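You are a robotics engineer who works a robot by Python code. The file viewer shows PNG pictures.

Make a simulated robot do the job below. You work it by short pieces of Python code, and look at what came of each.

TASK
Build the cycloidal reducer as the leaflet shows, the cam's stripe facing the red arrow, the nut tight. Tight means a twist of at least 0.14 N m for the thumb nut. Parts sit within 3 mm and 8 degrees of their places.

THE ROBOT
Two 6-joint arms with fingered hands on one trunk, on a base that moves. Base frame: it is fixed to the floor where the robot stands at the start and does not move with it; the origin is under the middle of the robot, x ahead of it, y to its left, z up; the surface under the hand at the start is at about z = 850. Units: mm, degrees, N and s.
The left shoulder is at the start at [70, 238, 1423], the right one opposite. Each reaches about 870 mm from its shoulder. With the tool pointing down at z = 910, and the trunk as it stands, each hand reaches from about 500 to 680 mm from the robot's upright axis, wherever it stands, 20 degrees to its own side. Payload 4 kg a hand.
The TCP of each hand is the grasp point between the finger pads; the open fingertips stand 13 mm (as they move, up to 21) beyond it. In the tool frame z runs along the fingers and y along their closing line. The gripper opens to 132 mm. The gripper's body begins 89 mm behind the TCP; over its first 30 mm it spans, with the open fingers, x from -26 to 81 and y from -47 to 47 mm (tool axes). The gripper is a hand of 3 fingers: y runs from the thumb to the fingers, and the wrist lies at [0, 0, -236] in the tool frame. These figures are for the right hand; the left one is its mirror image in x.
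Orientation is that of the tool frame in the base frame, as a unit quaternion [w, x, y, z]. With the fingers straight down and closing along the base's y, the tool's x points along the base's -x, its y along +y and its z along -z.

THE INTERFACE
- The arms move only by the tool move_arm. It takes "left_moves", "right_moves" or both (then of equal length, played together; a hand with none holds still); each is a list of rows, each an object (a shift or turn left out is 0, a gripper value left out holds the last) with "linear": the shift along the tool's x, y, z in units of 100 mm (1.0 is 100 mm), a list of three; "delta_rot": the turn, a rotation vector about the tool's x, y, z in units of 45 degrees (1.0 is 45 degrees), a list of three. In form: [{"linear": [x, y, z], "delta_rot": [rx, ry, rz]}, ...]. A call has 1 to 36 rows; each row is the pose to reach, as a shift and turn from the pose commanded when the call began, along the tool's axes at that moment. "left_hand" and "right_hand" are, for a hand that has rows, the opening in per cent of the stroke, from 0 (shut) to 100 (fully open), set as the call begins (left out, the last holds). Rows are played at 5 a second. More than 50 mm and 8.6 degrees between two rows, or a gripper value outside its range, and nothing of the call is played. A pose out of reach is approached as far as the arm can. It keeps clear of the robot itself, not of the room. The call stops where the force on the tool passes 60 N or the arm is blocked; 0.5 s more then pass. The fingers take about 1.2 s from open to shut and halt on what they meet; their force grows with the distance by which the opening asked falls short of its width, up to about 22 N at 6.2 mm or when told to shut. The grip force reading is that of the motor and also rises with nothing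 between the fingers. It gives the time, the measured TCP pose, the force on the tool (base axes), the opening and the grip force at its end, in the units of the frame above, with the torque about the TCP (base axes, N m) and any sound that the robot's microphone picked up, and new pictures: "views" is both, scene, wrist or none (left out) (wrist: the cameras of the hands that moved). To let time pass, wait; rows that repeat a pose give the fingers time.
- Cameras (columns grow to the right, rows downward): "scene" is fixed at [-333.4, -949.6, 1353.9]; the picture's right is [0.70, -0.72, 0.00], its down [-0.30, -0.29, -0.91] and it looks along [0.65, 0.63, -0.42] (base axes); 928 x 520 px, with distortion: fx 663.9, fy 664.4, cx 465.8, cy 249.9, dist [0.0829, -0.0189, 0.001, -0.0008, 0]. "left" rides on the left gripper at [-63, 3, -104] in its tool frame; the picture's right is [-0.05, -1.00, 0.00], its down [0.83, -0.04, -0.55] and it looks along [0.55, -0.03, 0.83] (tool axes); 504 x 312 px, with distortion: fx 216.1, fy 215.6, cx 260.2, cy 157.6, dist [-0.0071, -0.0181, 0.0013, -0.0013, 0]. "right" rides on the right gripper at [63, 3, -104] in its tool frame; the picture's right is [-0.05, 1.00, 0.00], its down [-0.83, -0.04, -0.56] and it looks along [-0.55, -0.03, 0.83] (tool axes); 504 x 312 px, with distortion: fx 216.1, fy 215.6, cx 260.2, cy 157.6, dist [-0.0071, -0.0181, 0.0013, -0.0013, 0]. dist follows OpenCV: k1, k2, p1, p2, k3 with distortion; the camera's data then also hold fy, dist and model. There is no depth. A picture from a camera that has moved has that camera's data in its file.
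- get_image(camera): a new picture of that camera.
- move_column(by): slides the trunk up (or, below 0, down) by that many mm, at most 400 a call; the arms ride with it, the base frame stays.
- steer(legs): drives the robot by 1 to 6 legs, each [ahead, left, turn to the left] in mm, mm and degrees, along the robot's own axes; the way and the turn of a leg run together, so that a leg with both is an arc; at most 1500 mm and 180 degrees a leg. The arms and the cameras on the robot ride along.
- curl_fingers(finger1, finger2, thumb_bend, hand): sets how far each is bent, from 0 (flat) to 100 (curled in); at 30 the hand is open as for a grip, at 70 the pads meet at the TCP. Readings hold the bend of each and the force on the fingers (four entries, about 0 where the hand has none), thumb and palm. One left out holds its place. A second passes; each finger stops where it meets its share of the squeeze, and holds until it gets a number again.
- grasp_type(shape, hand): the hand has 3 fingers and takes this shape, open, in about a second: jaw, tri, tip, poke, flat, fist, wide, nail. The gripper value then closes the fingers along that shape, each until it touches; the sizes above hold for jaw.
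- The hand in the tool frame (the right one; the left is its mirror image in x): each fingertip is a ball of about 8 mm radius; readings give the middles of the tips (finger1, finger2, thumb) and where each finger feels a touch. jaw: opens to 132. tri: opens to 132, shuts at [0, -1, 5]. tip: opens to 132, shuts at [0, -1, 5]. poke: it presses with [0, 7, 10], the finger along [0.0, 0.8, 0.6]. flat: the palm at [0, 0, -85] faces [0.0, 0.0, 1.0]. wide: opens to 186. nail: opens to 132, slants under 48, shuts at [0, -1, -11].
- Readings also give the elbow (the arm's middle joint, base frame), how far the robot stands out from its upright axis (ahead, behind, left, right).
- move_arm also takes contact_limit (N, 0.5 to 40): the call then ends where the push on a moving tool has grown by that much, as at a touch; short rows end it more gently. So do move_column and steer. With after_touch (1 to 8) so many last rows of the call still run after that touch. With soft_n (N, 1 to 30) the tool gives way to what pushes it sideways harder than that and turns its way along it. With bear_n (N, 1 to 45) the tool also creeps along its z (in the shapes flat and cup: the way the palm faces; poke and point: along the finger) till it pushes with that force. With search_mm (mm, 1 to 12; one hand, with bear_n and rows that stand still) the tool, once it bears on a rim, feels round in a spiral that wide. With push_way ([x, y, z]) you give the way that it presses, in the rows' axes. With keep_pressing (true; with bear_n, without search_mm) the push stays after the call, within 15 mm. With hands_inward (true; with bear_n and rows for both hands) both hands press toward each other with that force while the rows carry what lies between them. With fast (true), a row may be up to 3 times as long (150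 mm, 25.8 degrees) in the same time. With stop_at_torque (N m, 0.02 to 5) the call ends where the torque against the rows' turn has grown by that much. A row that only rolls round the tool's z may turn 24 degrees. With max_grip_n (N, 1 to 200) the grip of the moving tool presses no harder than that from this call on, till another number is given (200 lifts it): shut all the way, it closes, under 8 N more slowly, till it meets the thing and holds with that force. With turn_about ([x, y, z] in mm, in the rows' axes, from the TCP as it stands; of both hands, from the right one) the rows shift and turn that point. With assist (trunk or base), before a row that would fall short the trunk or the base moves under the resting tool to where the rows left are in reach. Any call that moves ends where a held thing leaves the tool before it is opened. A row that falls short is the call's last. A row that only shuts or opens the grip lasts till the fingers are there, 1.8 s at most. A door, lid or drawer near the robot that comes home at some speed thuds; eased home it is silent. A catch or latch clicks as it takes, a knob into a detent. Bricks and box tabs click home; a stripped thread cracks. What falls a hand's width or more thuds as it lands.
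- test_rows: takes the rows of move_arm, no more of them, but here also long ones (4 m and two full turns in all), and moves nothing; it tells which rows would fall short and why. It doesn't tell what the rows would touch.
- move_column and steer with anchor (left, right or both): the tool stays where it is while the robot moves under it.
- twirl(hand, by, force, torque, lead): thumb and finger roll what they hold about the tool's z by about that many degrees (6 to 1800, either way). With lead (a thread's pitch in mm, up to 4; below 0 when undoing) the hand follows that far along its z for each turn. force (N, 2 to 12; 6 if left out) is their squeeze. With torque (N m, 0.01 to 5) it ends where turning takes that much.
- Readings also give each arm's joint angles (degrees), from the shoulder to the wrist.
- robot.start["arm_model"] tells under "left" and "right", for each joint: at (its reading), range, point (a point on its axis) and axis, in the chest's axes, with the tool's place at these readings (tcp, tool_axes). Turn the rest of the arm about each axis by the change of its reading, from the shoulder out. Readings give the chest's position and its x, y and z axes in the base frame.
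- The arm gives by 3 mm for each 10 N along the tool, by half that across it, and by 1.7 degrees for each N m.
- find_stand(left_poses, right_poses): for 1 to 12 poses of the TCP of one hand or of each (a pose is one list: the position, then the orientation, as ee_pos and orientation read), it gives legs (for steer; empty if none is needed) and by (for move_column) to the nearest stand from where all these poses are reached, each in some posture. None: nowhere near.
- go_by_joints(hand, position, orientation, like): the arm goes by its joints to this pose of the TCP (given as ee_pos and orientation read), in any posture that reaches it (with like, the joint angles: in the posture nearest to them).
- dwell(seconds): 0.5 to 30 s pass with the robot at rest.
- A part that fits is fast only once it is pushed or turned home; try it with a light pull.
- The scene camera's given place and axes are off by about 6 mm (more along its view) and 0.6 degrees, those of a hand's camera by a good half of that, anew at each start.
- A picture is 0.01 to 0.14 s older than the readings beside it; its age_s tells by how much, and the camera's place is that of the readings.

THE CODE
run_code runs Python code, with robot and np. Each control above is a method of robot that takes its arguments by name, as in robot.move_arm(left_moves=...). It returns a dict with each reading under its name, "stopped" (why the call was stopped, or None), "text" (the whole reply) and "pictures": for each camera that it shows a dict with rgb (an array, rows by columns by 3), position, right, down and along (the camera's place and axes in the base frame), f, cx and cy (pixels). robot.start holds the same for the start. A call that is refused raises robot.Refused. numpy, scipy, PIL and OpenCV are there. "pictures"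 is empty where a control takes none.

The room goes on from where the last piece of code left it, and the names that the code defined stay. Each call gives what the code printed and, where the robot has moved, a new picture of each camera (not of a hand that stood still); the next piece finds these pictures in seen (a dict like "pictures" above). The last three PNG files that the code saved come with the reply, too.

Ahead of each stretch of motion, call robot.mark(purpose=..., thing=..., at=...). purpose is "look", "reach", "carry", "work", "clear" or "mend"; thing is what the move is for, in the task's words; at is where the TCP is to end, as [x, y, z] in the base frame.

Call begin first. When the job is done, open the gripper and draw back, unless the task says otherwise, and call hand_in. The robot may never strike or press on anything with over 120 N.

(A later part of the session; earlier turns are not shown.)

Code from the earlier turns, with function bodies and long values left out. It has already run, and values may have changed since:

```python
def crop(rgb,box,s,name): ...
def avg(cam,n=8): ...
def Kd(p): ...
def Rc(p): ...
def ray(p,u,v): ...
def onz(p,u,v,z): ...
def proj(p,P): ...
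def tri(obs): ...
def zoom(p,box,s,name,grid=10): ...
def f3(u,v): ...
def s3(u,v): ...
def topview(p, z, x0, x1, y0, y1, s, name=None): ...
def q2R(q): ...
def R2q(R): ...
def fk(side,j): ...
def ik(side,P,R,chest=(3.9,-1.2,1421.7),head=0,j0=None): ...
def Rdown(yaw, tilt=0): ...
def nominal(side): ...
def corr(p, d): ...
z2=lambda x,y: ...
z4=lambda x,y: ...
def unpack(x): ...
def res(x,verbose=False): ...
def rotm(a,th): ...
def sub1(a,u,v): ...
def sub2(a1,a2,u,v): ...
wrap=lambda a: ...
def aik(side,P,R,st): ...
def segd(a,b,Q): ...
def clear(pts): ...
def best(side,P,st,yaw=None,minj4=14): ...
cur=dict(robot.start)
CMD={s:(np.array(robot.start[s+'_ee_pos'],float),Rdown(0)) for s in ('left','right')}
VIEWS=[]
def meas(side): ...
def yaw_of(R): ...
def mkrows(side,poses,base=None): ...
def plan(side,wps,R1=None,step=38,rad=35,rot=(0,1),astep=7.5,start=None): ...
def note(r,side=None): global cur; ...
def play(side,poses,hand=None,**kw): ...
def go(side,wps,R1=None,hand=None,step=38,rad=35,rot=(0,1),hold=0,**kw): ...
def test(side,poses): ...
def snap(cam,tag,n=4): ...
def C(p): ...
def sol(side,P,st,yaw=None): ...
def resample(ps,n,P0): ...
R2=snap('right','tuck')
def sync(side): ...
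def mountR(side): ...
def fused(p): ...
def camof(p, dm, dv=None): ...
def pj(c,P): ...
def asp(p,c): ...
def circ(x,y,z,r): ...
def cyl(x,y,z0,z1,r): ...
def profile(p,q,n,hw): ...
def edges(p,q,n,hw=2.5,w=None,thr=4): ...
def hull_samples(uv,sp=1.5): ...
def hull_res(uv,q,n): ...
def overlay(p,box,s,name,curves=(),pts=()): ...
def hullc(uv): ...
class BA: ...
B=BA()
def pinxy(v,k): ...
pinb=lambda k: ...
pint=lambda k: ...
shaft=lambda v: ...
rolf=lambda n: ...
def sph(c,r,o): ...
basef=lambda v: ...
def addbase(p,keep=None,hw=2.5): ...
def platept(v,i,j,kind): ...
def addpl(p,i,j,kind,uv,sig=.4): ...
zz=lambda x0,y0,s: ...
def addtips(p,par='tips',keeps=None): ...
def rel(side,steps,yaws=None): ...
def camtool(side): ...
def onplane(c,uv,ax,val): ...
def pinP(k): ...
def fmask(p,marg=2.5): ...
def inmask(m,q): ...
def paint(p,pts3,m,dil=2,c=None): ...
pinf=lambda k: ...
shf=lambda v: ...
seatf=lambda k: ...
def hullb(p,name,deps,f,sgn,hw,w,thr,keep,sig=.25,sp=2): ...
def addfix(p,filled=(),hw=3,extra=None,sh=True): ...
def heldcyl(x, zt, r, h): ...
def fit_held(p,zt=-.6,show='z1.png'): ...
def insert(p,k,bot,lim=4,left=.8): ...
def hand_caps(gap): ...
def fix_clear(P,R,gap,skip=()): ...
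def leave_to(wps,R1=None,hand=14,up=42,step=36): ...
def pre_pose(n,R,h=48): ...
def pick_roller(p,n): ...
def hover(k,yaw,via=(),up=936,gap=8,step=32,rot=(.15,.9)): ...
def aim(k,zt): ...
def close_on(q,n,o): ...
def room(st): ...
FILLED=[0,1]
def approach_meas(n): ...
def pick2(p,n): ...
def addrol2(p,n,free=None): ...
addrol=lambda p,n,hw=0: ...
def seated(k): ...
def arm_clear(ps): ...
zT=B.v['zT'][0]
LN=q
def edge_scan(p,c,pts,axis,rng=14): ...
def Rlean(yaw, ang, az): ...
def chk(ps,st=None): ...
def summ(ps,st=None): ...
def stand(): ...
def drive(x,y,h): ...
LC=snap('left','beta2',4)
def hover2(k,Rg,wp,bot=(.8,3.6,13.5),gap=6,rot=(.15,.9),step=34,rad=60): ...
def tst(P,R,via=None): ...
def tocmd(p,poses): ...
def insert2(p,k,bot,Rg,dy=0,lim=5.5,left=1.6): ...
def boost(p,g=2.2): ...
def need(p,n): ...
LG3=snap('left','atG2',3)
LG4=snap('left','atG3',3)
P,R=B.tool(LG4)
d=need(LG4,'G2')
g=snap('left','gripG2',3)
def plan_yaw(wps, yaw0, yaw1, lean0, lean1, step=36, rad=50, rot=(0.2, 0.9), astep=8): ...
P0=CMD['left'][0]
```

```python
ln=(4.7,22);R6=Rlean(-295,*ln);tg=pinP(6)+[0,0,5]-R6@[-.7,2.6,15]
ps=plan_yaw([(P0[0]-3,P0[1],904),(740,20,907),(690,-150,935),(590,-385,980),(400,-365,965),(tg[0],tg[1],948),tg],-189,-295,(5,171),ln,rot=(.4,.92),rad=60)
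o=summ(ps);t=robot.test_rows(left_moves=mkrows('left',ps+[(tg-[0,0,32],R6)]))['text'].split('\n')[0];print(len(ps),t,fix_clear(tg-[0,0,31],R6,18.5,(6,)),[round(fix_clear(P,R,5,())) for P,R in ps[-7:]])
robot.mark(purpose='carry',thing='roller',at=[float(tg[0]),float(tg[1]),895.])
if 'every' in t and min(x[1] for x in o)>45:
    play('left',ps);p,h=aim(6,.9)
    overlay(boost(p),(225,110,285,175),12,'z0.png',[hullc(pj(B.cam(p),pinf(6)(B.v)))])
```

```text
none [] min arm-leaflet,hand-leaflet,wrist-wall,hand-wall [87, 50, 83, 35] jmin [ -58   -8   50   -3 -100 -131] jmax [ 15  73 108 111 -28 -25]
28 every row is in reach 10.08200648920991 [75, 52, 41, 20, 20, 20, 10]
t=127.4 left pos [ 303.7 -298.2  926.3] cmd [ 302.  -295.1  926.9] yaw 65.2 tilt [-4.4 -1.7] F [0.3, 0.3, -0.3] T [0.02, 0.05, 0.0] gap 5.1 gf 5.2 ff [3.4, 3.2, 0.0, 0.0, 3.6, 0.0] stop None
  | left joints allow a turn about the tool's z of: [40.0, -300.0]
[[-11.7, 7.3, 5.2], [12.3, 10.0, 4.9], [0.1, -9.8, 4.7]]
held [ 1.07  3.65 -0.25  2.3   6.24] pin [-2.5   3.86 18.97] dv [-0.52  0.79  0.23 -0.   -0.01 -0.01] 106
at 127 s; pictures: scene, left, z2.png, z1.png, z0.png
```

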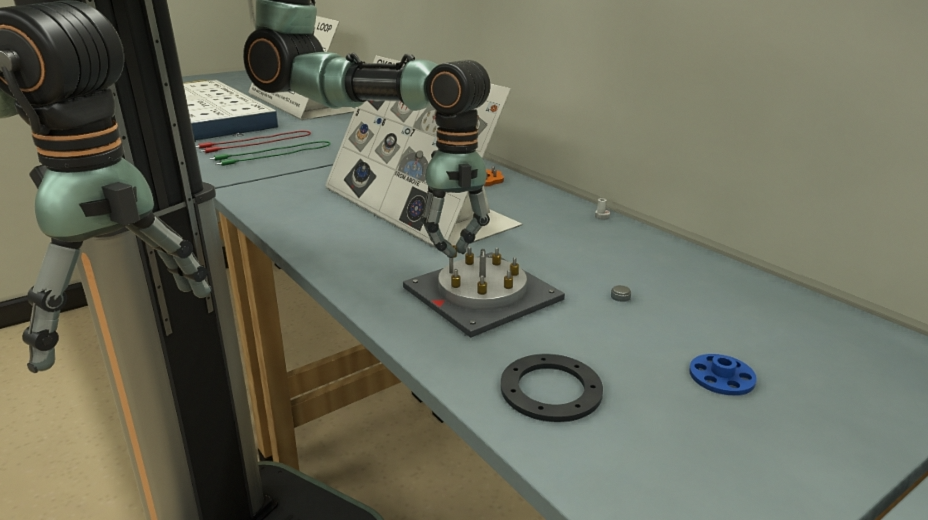

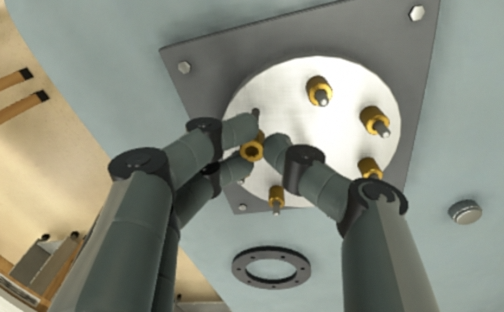

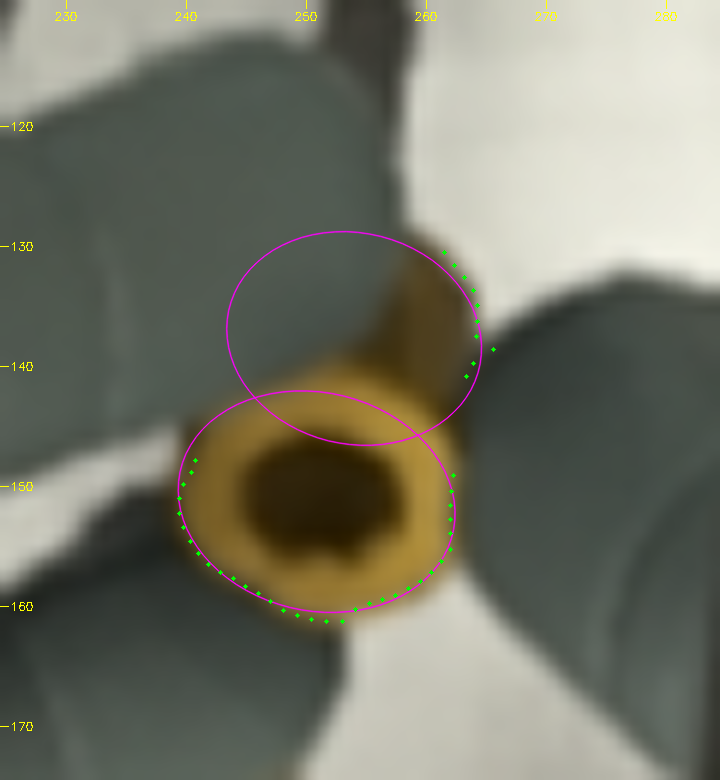

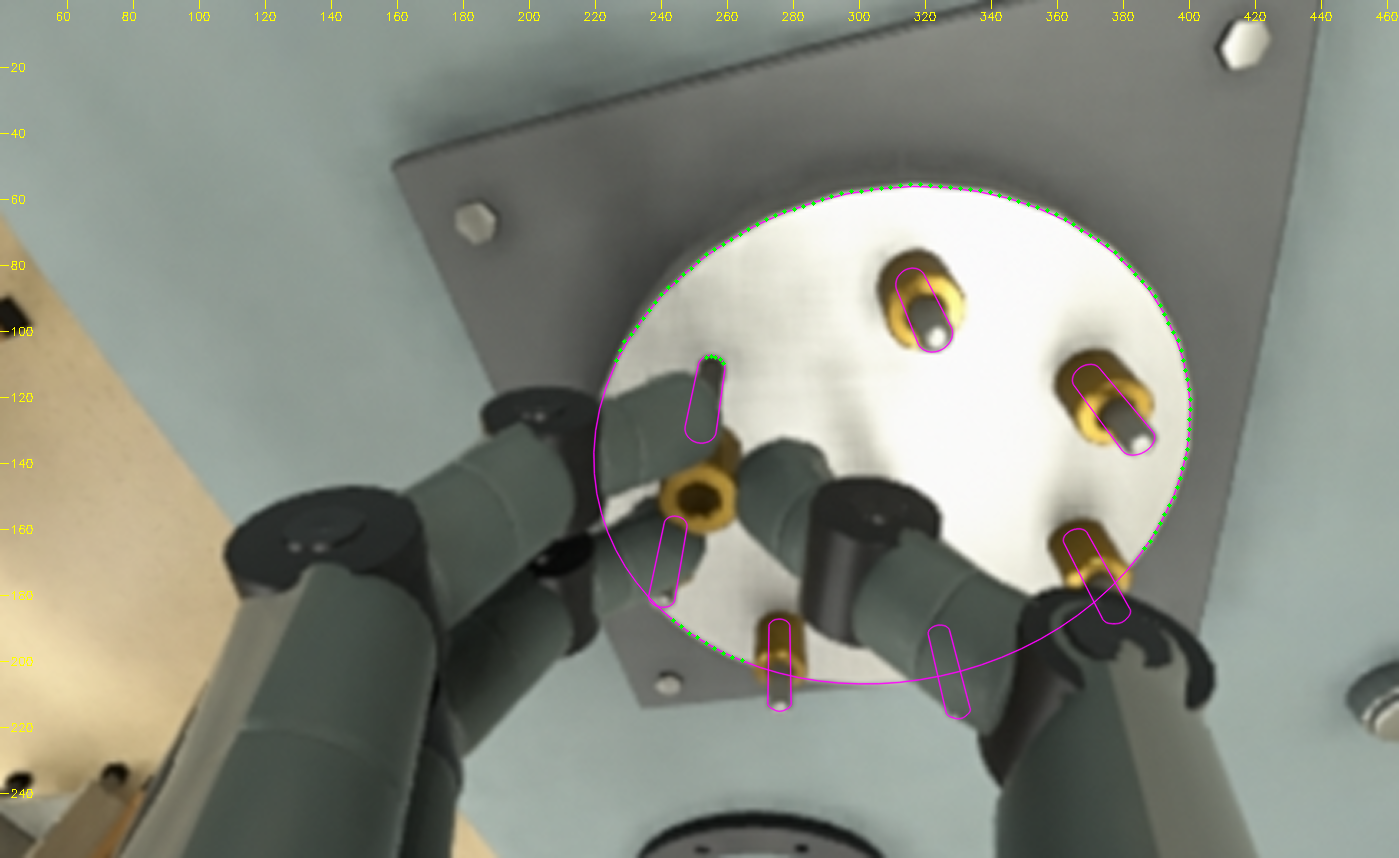

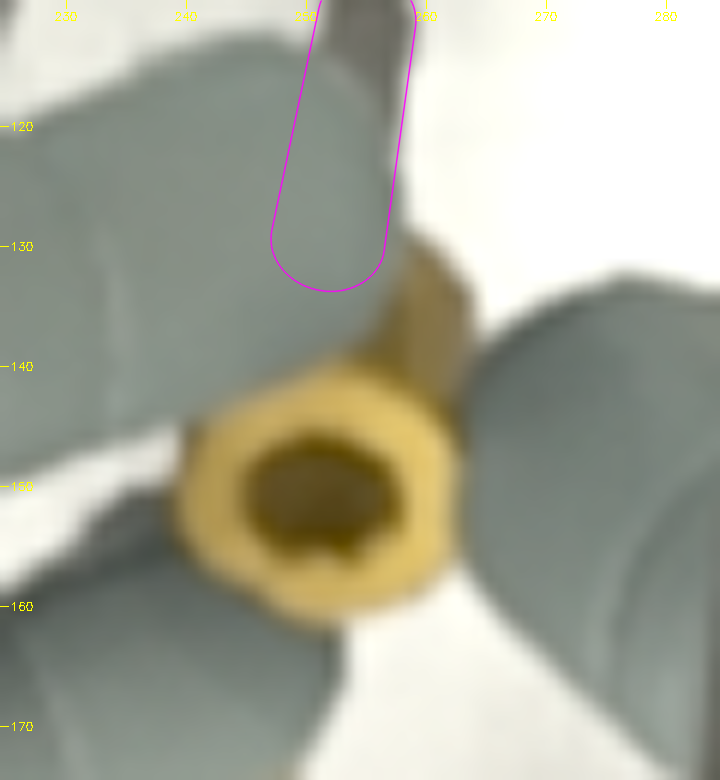

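```python
ct=camtool('left')
print(onplane(ct,(251.3,151.0),2,2.1))
for bx in (-.1,.9):
    top,bt=heldcyl([1.1,3.3,bx,2.85],2.1,6.85,13.4);overlay(boost(p),(235,118,275,168),14,'z%d.png'%(bx>0),[pj(ct,top),pj(ct,bt)])
```

```text
[1.41648416 3.43804999 2.1       ]
at 127 s; pictures: z0.png, z1.png
```

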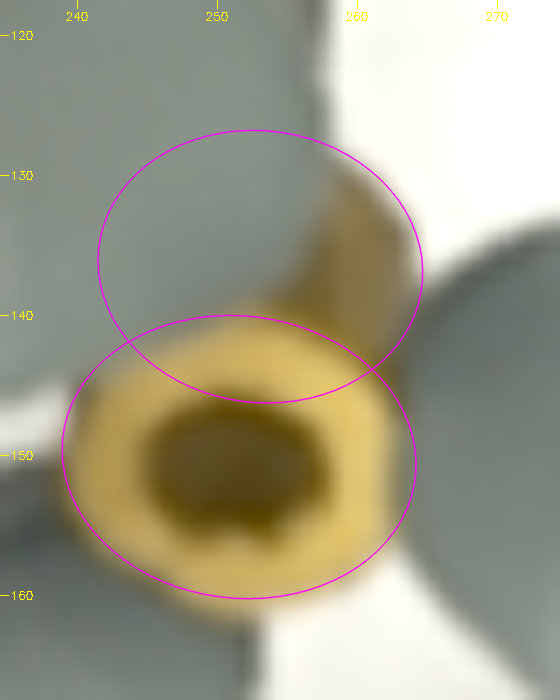

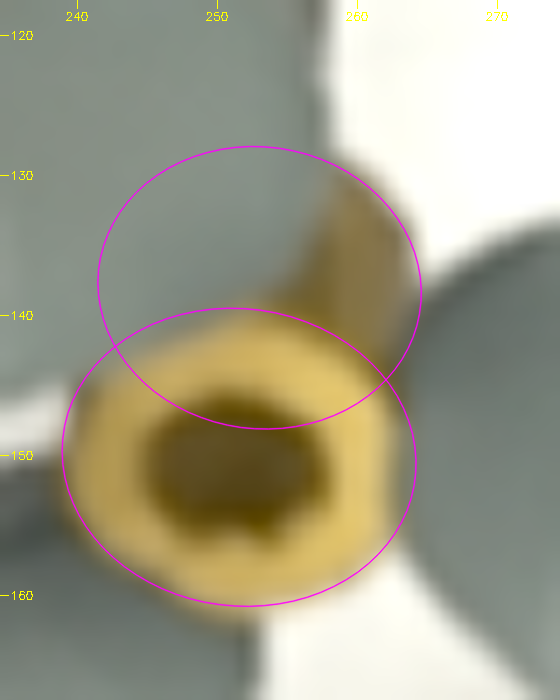

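```python
def off_to(p,target,pt):
    P,R=B.tool(p);return np.array(target)-(P+R@np.array(pt))
def refix(tag,n=3):
    q=snap('left',tag,n)
    for hw in (4,2.5): addfix(q,FILLED,hw);B.solve()
    return q
bot=(.3,2.85,15.8);d=off_to(p,pinP(6),bot);print(d);d[2]+=1.8
play('left',rel('left',[d*[.7,.7,.4],d]))
q=refix('re6');d=off_to(q,pinP(6),bot);print(d)
if np.linalg.norm(d[:2])<1.6:
    g_=-d[2];dl=d*[.8,.8,0]
    play('left',rel('left',[dl-[0,0,z] for z in (g_*.4,g_,g_+1.5,g_+3,g_+5.5,g_+9,g_+13.5,g_+18.5,g_+22.5,g_+24.7,g_+25.7)]),contact_limit=5)
    q=snap('left','in6',1);zoom(q,(180,80,340,210),5,'z1.png')
```

```text
[ 0.01512632  2.86355844 -3.26919094]
t=128.2 left pos [ 301.9 -295.3  924. ] cmd [ 302.1 -292.3  925.4] yaw 65.2 tilt [-4.2 -1.9] F [-0.3, -0.1, -0.3] T [-0.01, 0.0, 0.0] gap 5.1 gf 5.4 ff [3.4, 3.2, 0.1, 0.0, 3.6, 0.0] stop None
  | left joints allow a turn about the tool's z of: [40.0, -300.0]
[ 0.43378055 -0.50504335 -1.41903402]
t=130.9 left pos [ 301.8 -293.9  897.4] cmd [ 302.4 -292.7  898.3] yaw 65.1 tilt [-4.3 -1.6] F [-0.8, -0.7, -0.9] T [-0.03, 0.04, 0.0] gap 3.6 gf 4.1 ff [3.1, 3.2, 0.0, 0.0, 3.1, 0.0] stop None
  | left joints allow a turn about the tool's z of: [40.0, -300.0]
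at 131 s; pictures: scene, left, z1.png
```

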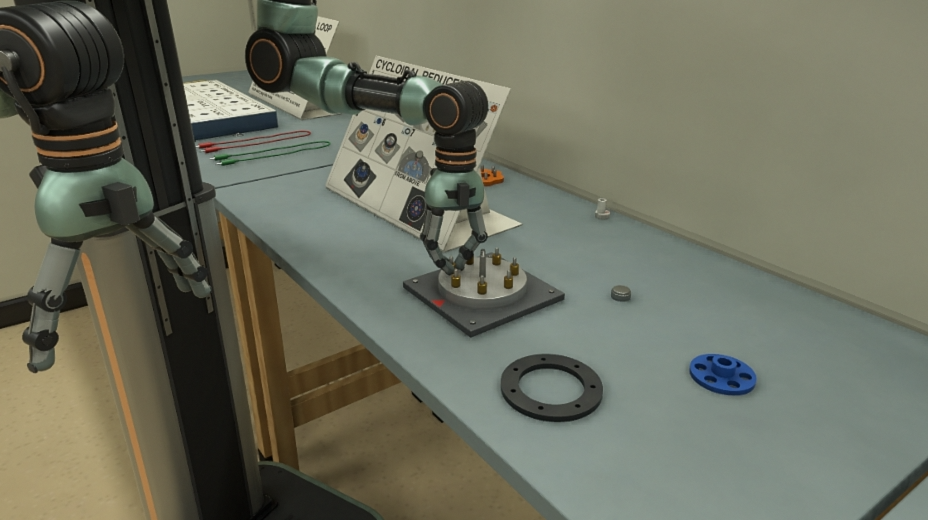

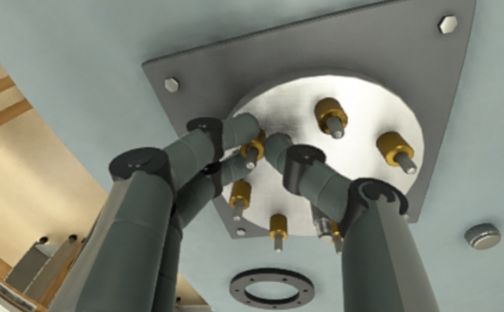

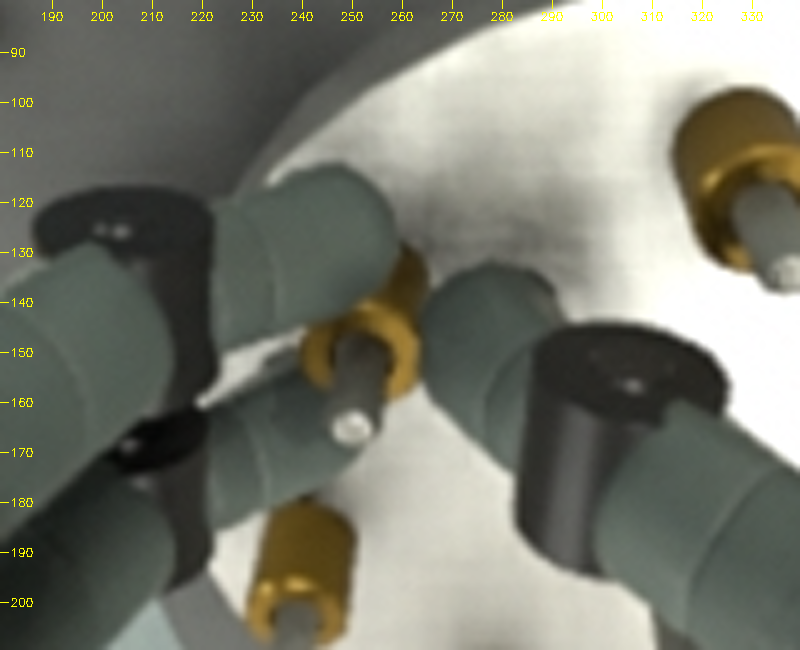

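```python
FILLED.append(6)
SC=[v for v in VIEWS if v['tag']=='five'][0]
X,e=tri([(asp(LN,B.cam(LN)),195.2,272.2),(asp(SC,B.cam(SC)),601.7,199.4),(asp(R2,B.cam(R2)),268,276)]);print(X,e)
cC=B.cam(LC)
a=onplane(cC,(174.5,102.3),2,zT+10);b=onplane(cC,(182,104.6),2,zT+10);print(a,b,np.degrees(np.arctan2(*(a-b)[1::-1])),np.degrees(np.arctan2(*(a-X)[1::-1])))
zoom(LC,(160,80,220,130),14,'z1.png');zoom(R2,(250,250,290,290),14,'z2.png')
```

```text
[ 709.54487762 -292.93397877  885.83637899] [array([ 0.1, -0.5]), array([-0.3,  0.4]), array([-0. ,  0.7])]
[ 722.91626546 -302.87650117  860.71716383] [ 717.2190558  -299.20192548  860.71716383] -32.82113162534215 -36.63327379870388
at 131 s; pictures: z1.png, z2.png
```

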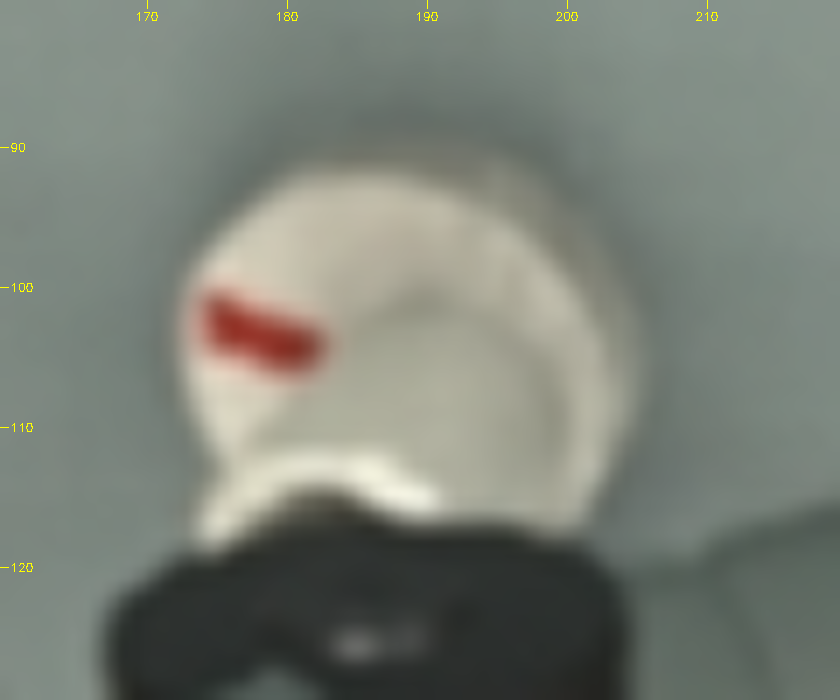

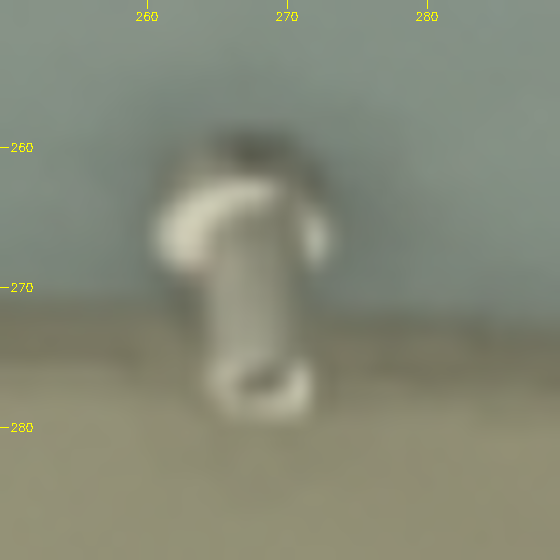

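```python
yc=-171;RC=Rlean(yc,6,yc+360-12)
print(chk([((708,-290,zT+26),RC),((708,-290,zT+66),RC),((326,-335,zT+29+26),Rlean(yc-154,6,yc-154-12)),((326,-335,zT+29+26+52),Rlean(yc-154,6,yc-154-12))]))
tg=np.array([709.5,-293,zT+68])-RC@[-3,2.5,0]+[-3,0,0]
P0,R0_=CMD['left']
ps=[(P0,R0_)]+plan_yaw([P0+[0,0,58],(420,-375,965),(600,-370,965),(tg[0]-15,tg[1]-10,945),tg],-295,yc,(4.7,22),(6,yc-12),rot=(.13,.75),rad=45)
o=summ(ps+[(tg-[0,0,42],RC)]);t=robot.test_rows(left_moves=mkrows('left',ps+[(tg-[0,0,42],RC)]))['text'].split('\n')[0];print(len(ps),t,[round(fix_clear(P,R,18.5,(6,))) for P,R in ps[:8]],[x[0] for x in o])
robot.mark(purpose='reach',thing='cam',at=[float(tg[0]),float(tg[1]),float(zT+26)])
if 'every' in t and min(x[1] for x in o)>45 and min(x[0] for x in o[:-1])>72:
    play('left',ps,14);LK=snap('left','precam',6);Sq=snap('scene','seven',3)
    zoom(LK,(210,70,310,170),10,'z1.png');overlay(Sq,(420,230,530,310),9,'z2.png',[hullc(pj(B.cam(Sq),seatf(k)(B.v))) for k in FILLED])
```

```text
[(68, 158, 80, 18, [18, 34, 44, 30, -66, -28]), (88, 141, 80, 18, [13, 38, 57, 33, -73, -24]), (182, 97, 404, 341, [-5, -3, 96, 3, -90, -159]), (198, 114, 404, 341, [-5, -3, 105, 3, -99, -158])]
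none [] min arm-leaflet,hand-leaflet,wrist-wall,hand-wall [69, 99, 79, 17] jmin [ -13   -7   44   -2 -100 -130] jmax [ 18  39 109  33 -66 -12]
29 every row is in reach [9, 11, 17, 23, 24, 25, 22, 29] [168, 171, 176, 182, 183, 181, 180, 180, 181, 172, 161, 149, 137, 124, 113, 103, 95, 88, 84, 81, 80, 81, 83, 86, 89, 92, 93, 91, 89, 69]
t=138.2 left pos [ 710.  -290.2  917.3] cmd [ 709.1 -290.1  919. ] yaw -171.0 tilt [ 5.8 -0.4] F [-0.9, -0.1, -0.6] T [0.01, 0.0, 0.02] gap 19.9 gf 0.2 ff [0.0, 0.0, 0.0, 0.0, 0.1, 0.0] stop None
  | left joints allow a turn about the tool's z of: [150.0, -190.0]
at 138 s; pictures: scene, left, z1.png, z2.png
```

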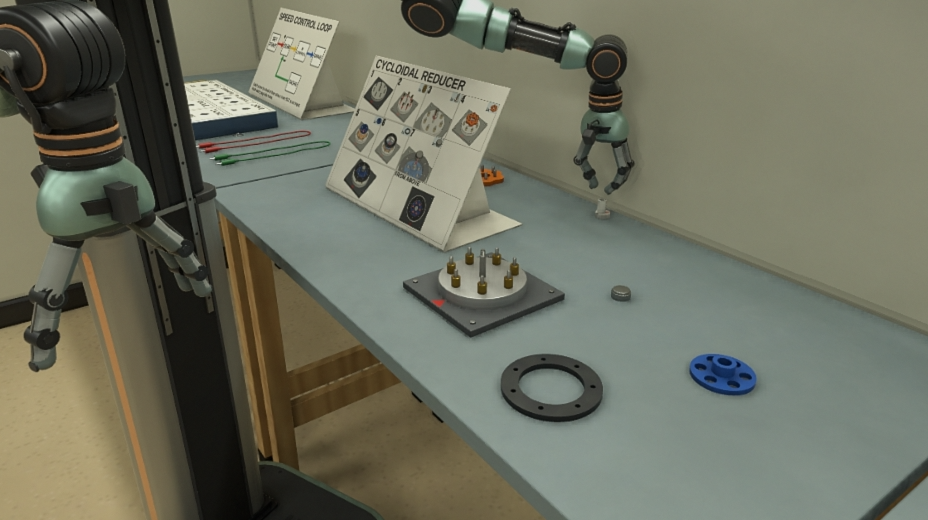

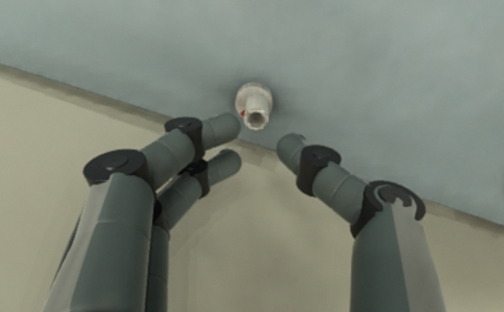

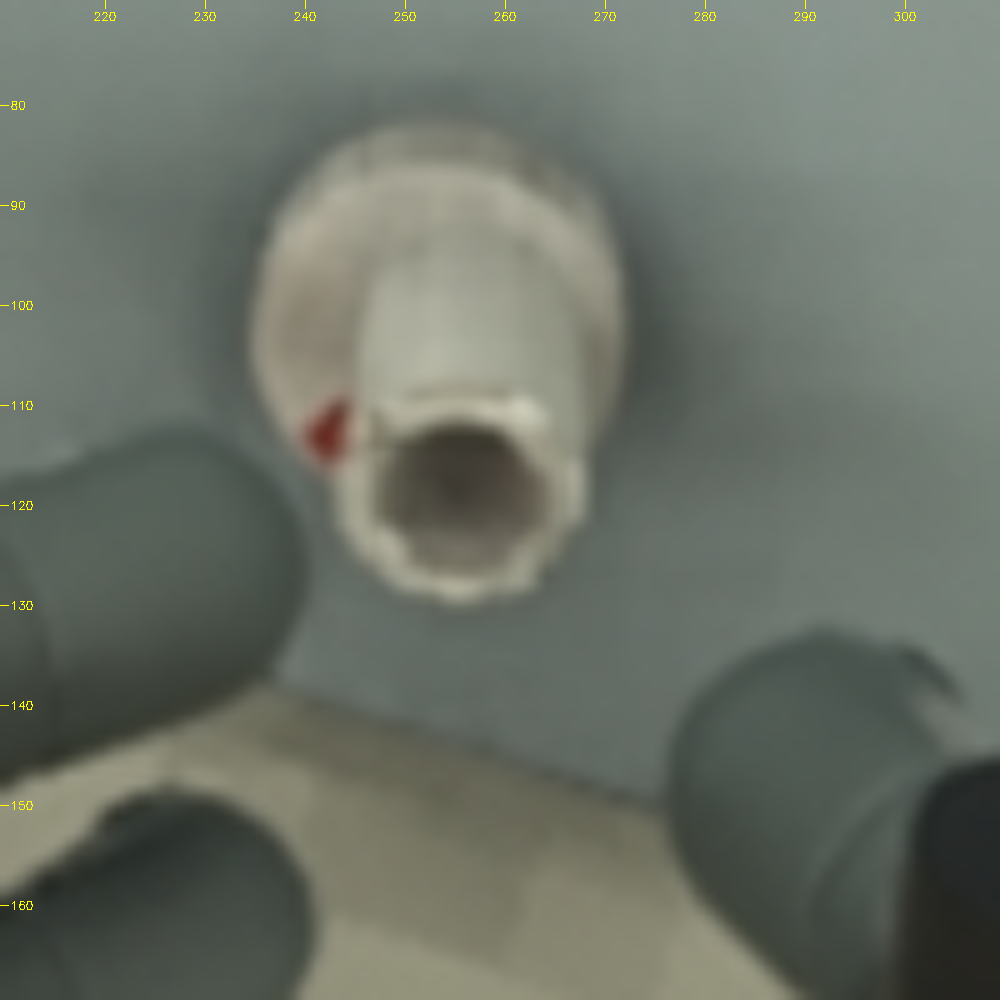

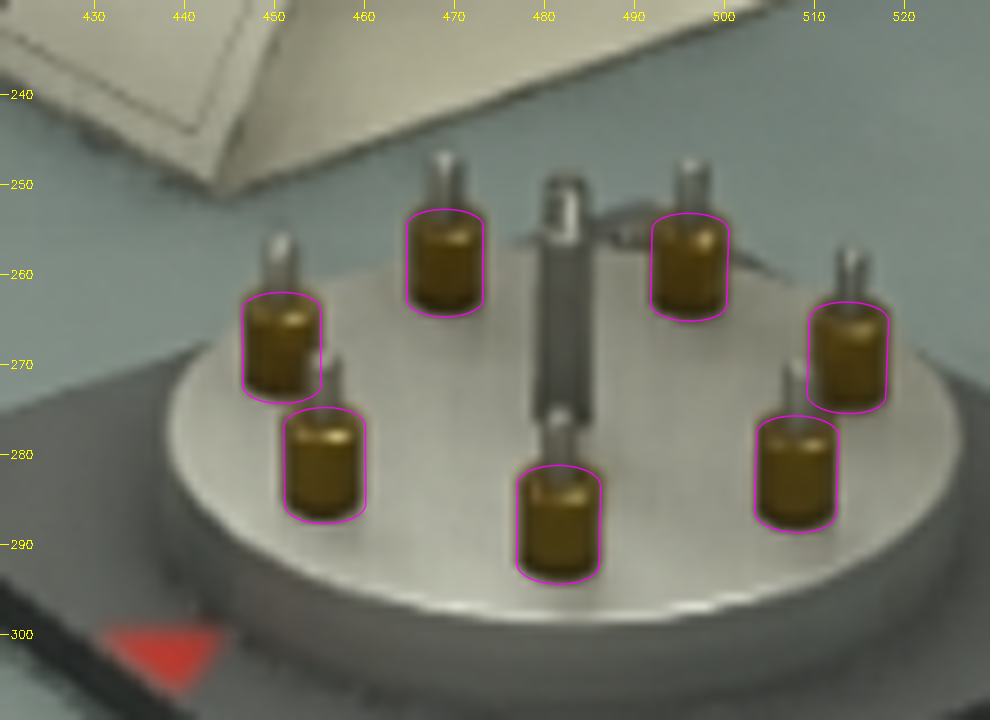

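```python
B.par('cp',[709.8,-293,-35],[5,5,20]);B.par('cd',[3.3,13.5,10,8,35,5.4,4.],[1,2,2,1,3,1,2])
CD=['cp','cd','zT']
def cdir(a): return np.array([np.cos(np.radians(a)),np.sin(np.radians(a))])
def cam_parts(v,pos=None,z0=None):
    x=v['cp'] if pos is None else pos;d=v['cd'];z0=v['zT'][0] if z0 is None else z0;lc=x[:2]+d[0]*cdir(x[2])
    return dict(lobe=cyl(*lc,z0,z0+d[2],d[1]),lobetop=circ(*lc,z0+d[2],d[1]),sleeve=cyl(*x[:2],z0+d[2],z0+d[4],d[3]),top=circ(*x[:2],z0+d[4],d[3]),bore=circ(*x[:2],z0+d[4],d[5]),
      smid=np.r_[x[:2]+(d[3]+d[6])*cdir(x[2]),z0+d[2]],send=np.r_[x[:2]+(d[0]+d[1]-1.5)*cdir(x[2]),z0+d[2]],tc=np.r_[x[:2],z0+d[4]])
cf=lambda k:(lambda v:cam_parts(v)[k])
def redc(p,c0,r=8):
    f=p['f32'];w=np.maximum(f[...,0]-f[...,1]-14,0);yy,xx=np.mgrid[:w.shape[0],:w.shape[1]];w=w*(np.hypot(xx-c0[0],yy-c0[1])<r);return np.array([(w*xx).sum(),(w*yy).sum()])/w.sum()
sC=redc(LC,(178,103));sN=redc(LN,(191,254),6);print(sC,sN)
B.pt(LC,'smid',CD,cf('smid'),sC,.3);B.pt(LN,'smid',CD,cf('smid'),sN,.5);B.pt(LK,'send',CD,cf('send'),(241.8,113.6),.9)
B.pt(LN,'tc',CD,cf('tc'),(195.2,272.2),.4);B.pt(SC,'tc',CD,cf('tc'),(601.7,199.4),.4);B.pt(LK,'tc',CD,cf('tc'),(255.5,119.3),.5)
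B.solve()
def addcam(p,hw=2.5,parts=cam_parts,deps=CD,sfx=''):
    c=B.cam(p);cp=parts(B.v);m=fmask(p) if p['cam']!='scene' else np.zeros(p['rgb'].shape[:2],np.uint8);ms=paint(p,cp['sleeve'],m,2);ml=paint(p,cp['lobe'],m,1);W=(.6,.2,.2);f=lambda k:(lambda v:parts(v)[k])
    E=[B.hull(p,'lobe'+sfx,deps,f('lobe'),hw,W,3,lambda q,n:~inmask(ms,q),sig=.3),B.hull(p,'sleeve'+sfx,deps,f('sleeve'),hw,W,3,lambda q,n:~inmask(ml,q),sig=.3)]
    if np.linalg.norm(c[0]-cp['tc'])<200: E.append(B.hull(p,'bore'+sfx,deps,f('bore'),hw,(-.33,-.33,-.33),5,None,sig=.35))
    return np.concatenate(E)
for rep in range(3):
    EE=[addcam(p_) for p_ in (LK,LC,LN)];B.solve()
B.show('cp','cd',B.vi(LK))
for p_,E,box,nm in ((LK,EE[0],(220,70,290,140),'z0.png'),(LC,EE[1],(160,80,220,130),'z1.png')):
    c=B.cam(p_);cp=cam_parts(B.v);overlay(p_,box,11,nm,[hullc(pj(c,cp[k])) for k in('lobe','lobetop','sleeve','top','bore')],[E,pj(c,cp['smid']),pj(c,cp['send'])])
```

```text
[177.82040728 103.46284662] [190.90013804 253.81619992]
cp [ 711.8  -291.65  -37.19] +- [0.35 0.34 2.02]
cd [ 3.46 13.72  6.59  7.72 33.82  5.51  4.71] +- [0.14 0.11 0.63 0.1  0.29 0.07 0.32]
v71 [ 1.22  0.93 -0.94  0.04 -0.05  0.  ] +- [0.37 0.35 0.49 0.07 0.07 0.07]
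at 138 s; pictures: z0.png, z1.png
```

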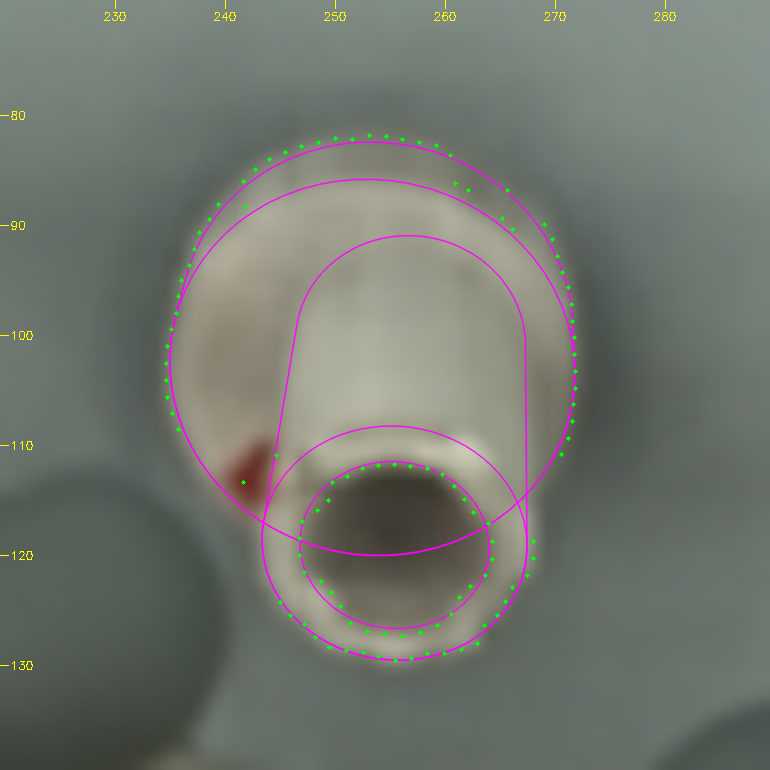

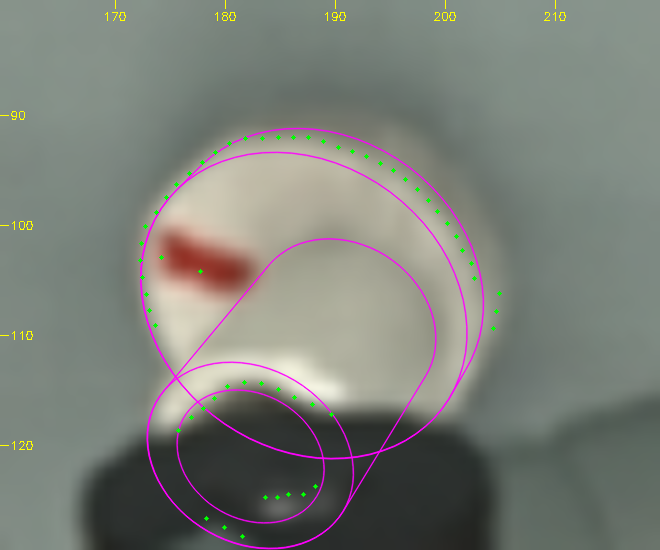

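```python
B.obs=[o for o in B.obs if not(o[1] in('lobe','sleeve','bore') and o[0] in () ) and not(o[1] in('lobe','sleeve','bore'))]
B.v['cd'][2]=9.5
def addcam(p,hw=1.8,parts=cam_parts,deps=CD,sfx='',foot=False,bore=True,sleeve=True):
    c=B.cam(p);cp=parts(B.v);m=fmask(p) if p['cam']!='scene' else np.zeros(p['rgb'].shape[:2],np.uint8);ms=paint(p,cp['sleeve'],m,2);ml=paint(p,cp['lobe'],m,1);W=(.6,.2,.2);f=lambda k:(lambda v:parts(v)[k])
    E=[B.hull(p,'lobetop'+sfx,deps,f('lobetop'),hw,W,3,lambda q,n:~inmask(ms,q),sig=.3)]
    if foot:
        mt=paint(p,cp['lobetop'],ms,2);E.append(B.hull(p,'lobe'+sfx,deps,f('lobe'),1.5,(1,0,0),2,lambda q,n:~inmask(mt,q),sig=.5))
    if sleeve: E.append(B.hull(p,'sleeve'+sfx,deps,f('sleeve'),hw,W,3,lambda q,n:~inmask(ml,q),sig=.3))
    if bore: E.append(B.hull(p,'bore'+sfx,deps,f('bore'),hw,(-.33,-.33,-.33),5,None,sig=.35))
    return np.concatenate(E)
for rep in range(4):
    EE=[addcam(LK,2.5 if rep==0 else 1.8,foot=rep>0),addcam(LC,2.5,bore=False,sleeve=False)];B.solve()
B.show('cp','cd',B.vi(LK))
for p_,E,box,nm in ((LK,EE[0],(220,70,290,140),'z0.png'),(LC,EE[1],(160,80,220,130),'z1.png'),(LN,EE[1],(175,238,220,283),'z2.png')):
    c=B.cam(p_);cp=cam_parts(B.v);overlay(p_,box,11,nm,[hullc(pj(c,cp[k])) for k in('lobe','lobetop','sleeve','top','bore')],[E,pj(c,cp['smid']),pj(c,cp['send'])])
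```

```text
cp [ 710.38 -292.76  -35.05] +- [0.42 0.38 1.65]
cd [ 3.83 14.02  7.99  7.65 35.41  5.45  5.55] +- [0.2  0.1  0.39 0.11 0.43 0.08 0.37]
v71 [-0.06 -0.02  0.15  0.    0.    0.  ] +- [0.39 0.38 0.54 0.07 0.07 0.07]
at 138 s; pictures: z0.png, z1.png, z2.png
```

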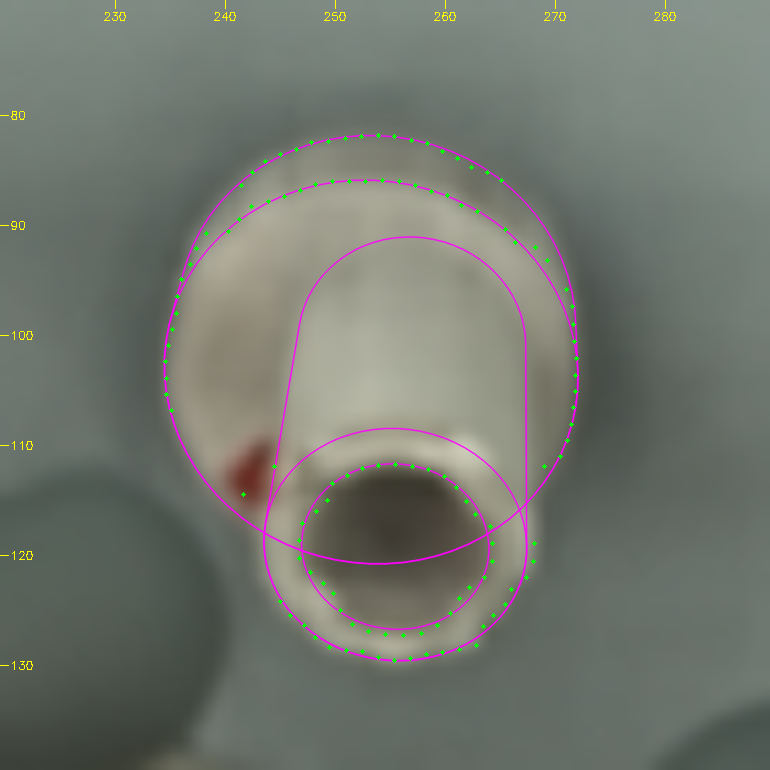

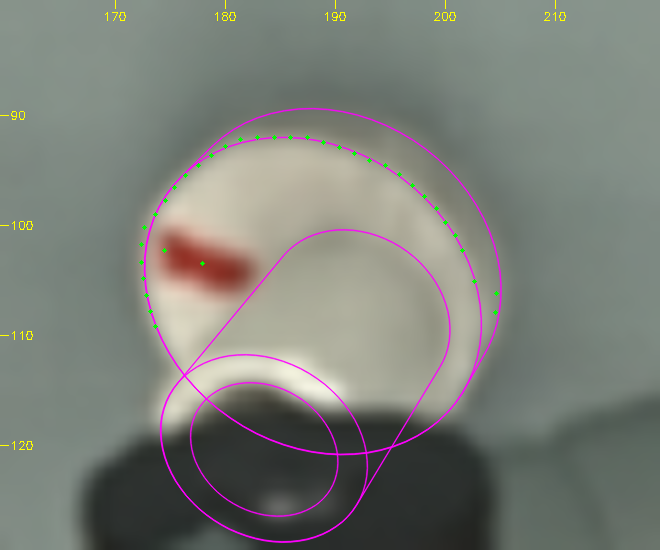

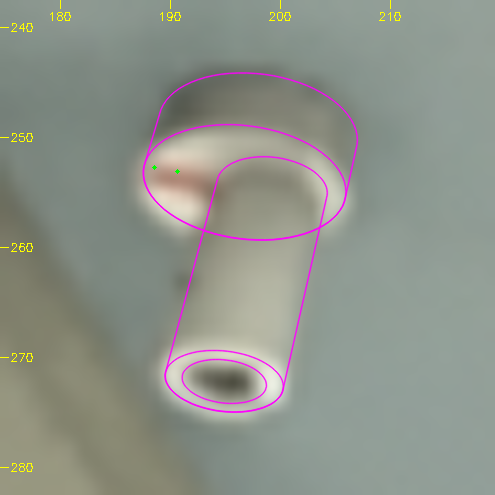

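```python
gp=(.3,2.2,5);d=off_to(LK,np.r_[B.v['cp'][:2],zT+21],gp);print(d);h=-d[2];dl=d*[1,1,0]
zs=list(np.linspace(0,h-4,int((h-4)/4.8)+2)[1:])+[h-1.5,h]
play('left',rel('left',[dl*min(1,(i+1)/2)-[0,0,z] for i,z in enumerate(zs)]),hand=22,contact_limit=2.5)
LK2=snap('left','atcam',5)
top=onplane(B.cam(LK2),(254,160),2,zT+35)
for hw in (5,3,1.8): E=B.hull(LK2,'bore',CD,cf('bore'),hw,(-.33,-.33,-.33),5,None,sig=.35);B.solve()
for rep in range(2): E=addcam(LK2);B.solve()
d=off_to(LK2,np.r_[B.v['cp'][:2],zT+21],gp);print(d);B.show('cp','cd',B.vi(LK2))
c=B.cam(LK2);cp=cam_parts(B.v);overlay(LK2,(215,105,295,185),11,'z1.png',[hullc(pj(c,cp[k])) for k in('lobe','lobetop','sleeve','top','bore')],[E,pj(c,cp['smid']),pj(c,cp['send'])])
```

```text
[ -2.11544394  -0.57522851 -40.94196934]
t=140.4 left pos [ 707.  -292.1  878.1] cmd [ 706.9 -290.6  878. ] yaw -171.0 tilt [ 5.8 -0.4] F [-0.5, 0.1, 0.1] T [-0.01, 0.0, -0.01] gap 29.4 gf 0.0 ff [0.0, 0.0, 0.0, 0.1, 0.0, 0.1] stop None
  | left joints allow a turn about the tool's z of: [140.0, -200.0]
[ 1.17784371  0.75608115 -1.30047503]
cp [ 710.17 -292.94  -34.19] +- [0.39 0.33 1.56]
cd [ 4.06 13.97  7.76  7.72 35.92  5.32  5.67] +- [0.17 0.08 0.36 0.07 0.38 0.06 0.34]
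v73 [ 0.06  0.49 -0.3  -0.   -0.01  0.  ] +- [0.36 0.32 0.39 0.07 0.07 0.07]
at 140 s; pictures: scene, left, z1.png
```

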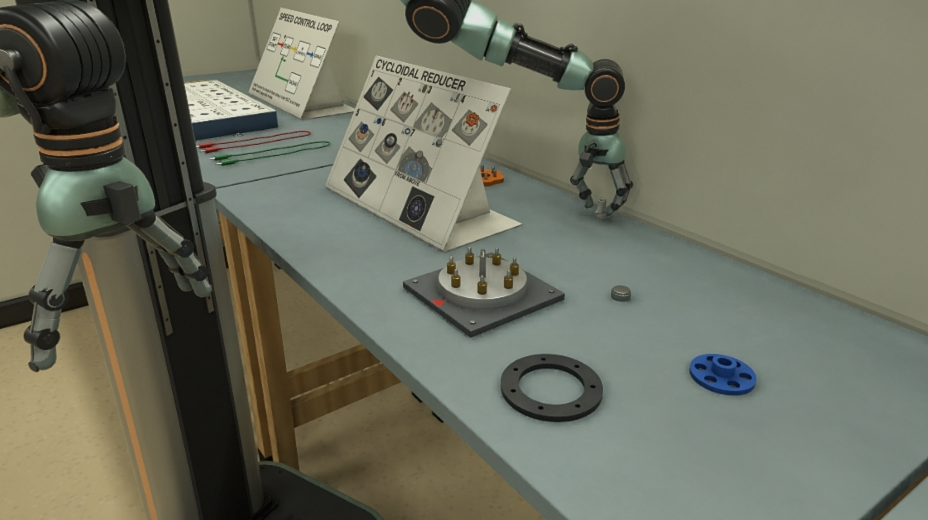

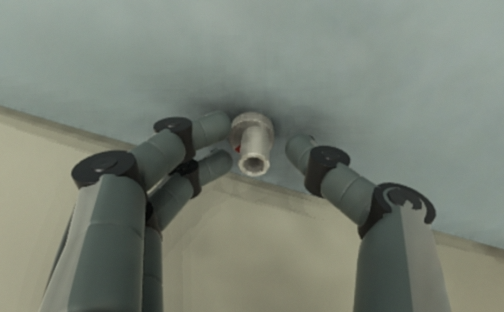

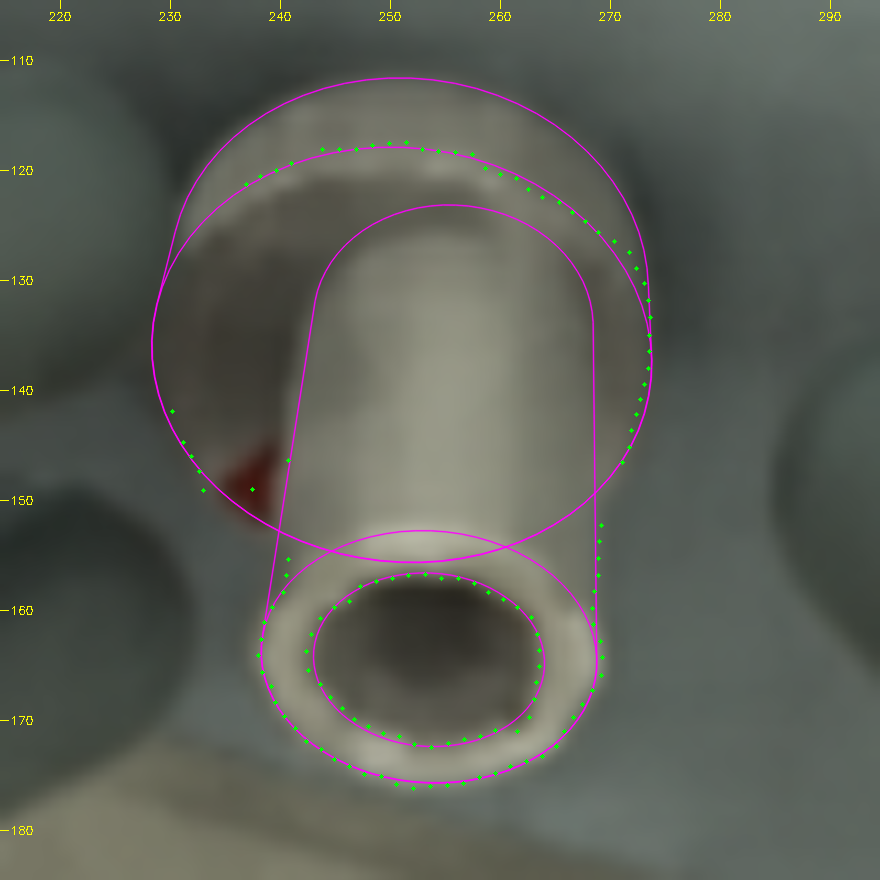

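```python
play('left',rel('left',[d*[1,1,.5]]*7),hand=0,max_grip_n=8);note(robot.dwell(seconds=.5),'left');LK3=snap('left','gripcam',5);print(cur['left_fingertips'])
c=B.cam(LK3);cp=cam_parts(B.v);overlay(boost(LK3),(215,105,295,185),11,'z1.png',[hullc(pj(c,cp[k])) for k in('lobe','lobetop','sleeve','top','bore')])
Sq=snap('scene','gripcam',4);c=B.cam(Sq);overlay(Sq,(580,185,625,230),16,'z2.png',[hullc(pj(c,cp[k])) for k in('lobe','sleeve')])
```

```text
t=142.3 left pos [ 708.1 -289.8  875.4] cmd [ 708.1 -289.9  877.4] yaw -171.0 tilt [ 5.8 -0.4] F [-0.2, -0.2, -0.8] T [-0.02, 0.03, -0.03] gap 7.0 gf 5.9 ff [2.1, 3.3, 0.0, 0.0, 4.8, 0.0] stop None
  | left joints allow a turn about the tool's z of: [140.0, -200.0]
t=142.8 left pos [ 708.  -289.9  875.5] cmd [ 708.1 -289.9  877.4] yaw -171.0 tilt [ 5.8 -0.4] F [0.1, 0.0, 0.2] T [-0.05, -0.03, 0.03] gap 6.5 gf 5.8 ff [2.2, 3.3, 0.1, 0.0, 4.7, 0.0] stop None
[[-12.9, 8.3, 5.1], [12.1, 10.3, 5.4], [-0.5, -12.6, 3.8]]
at 143 s; pictures: scene, left, z1.png, z2.png
```

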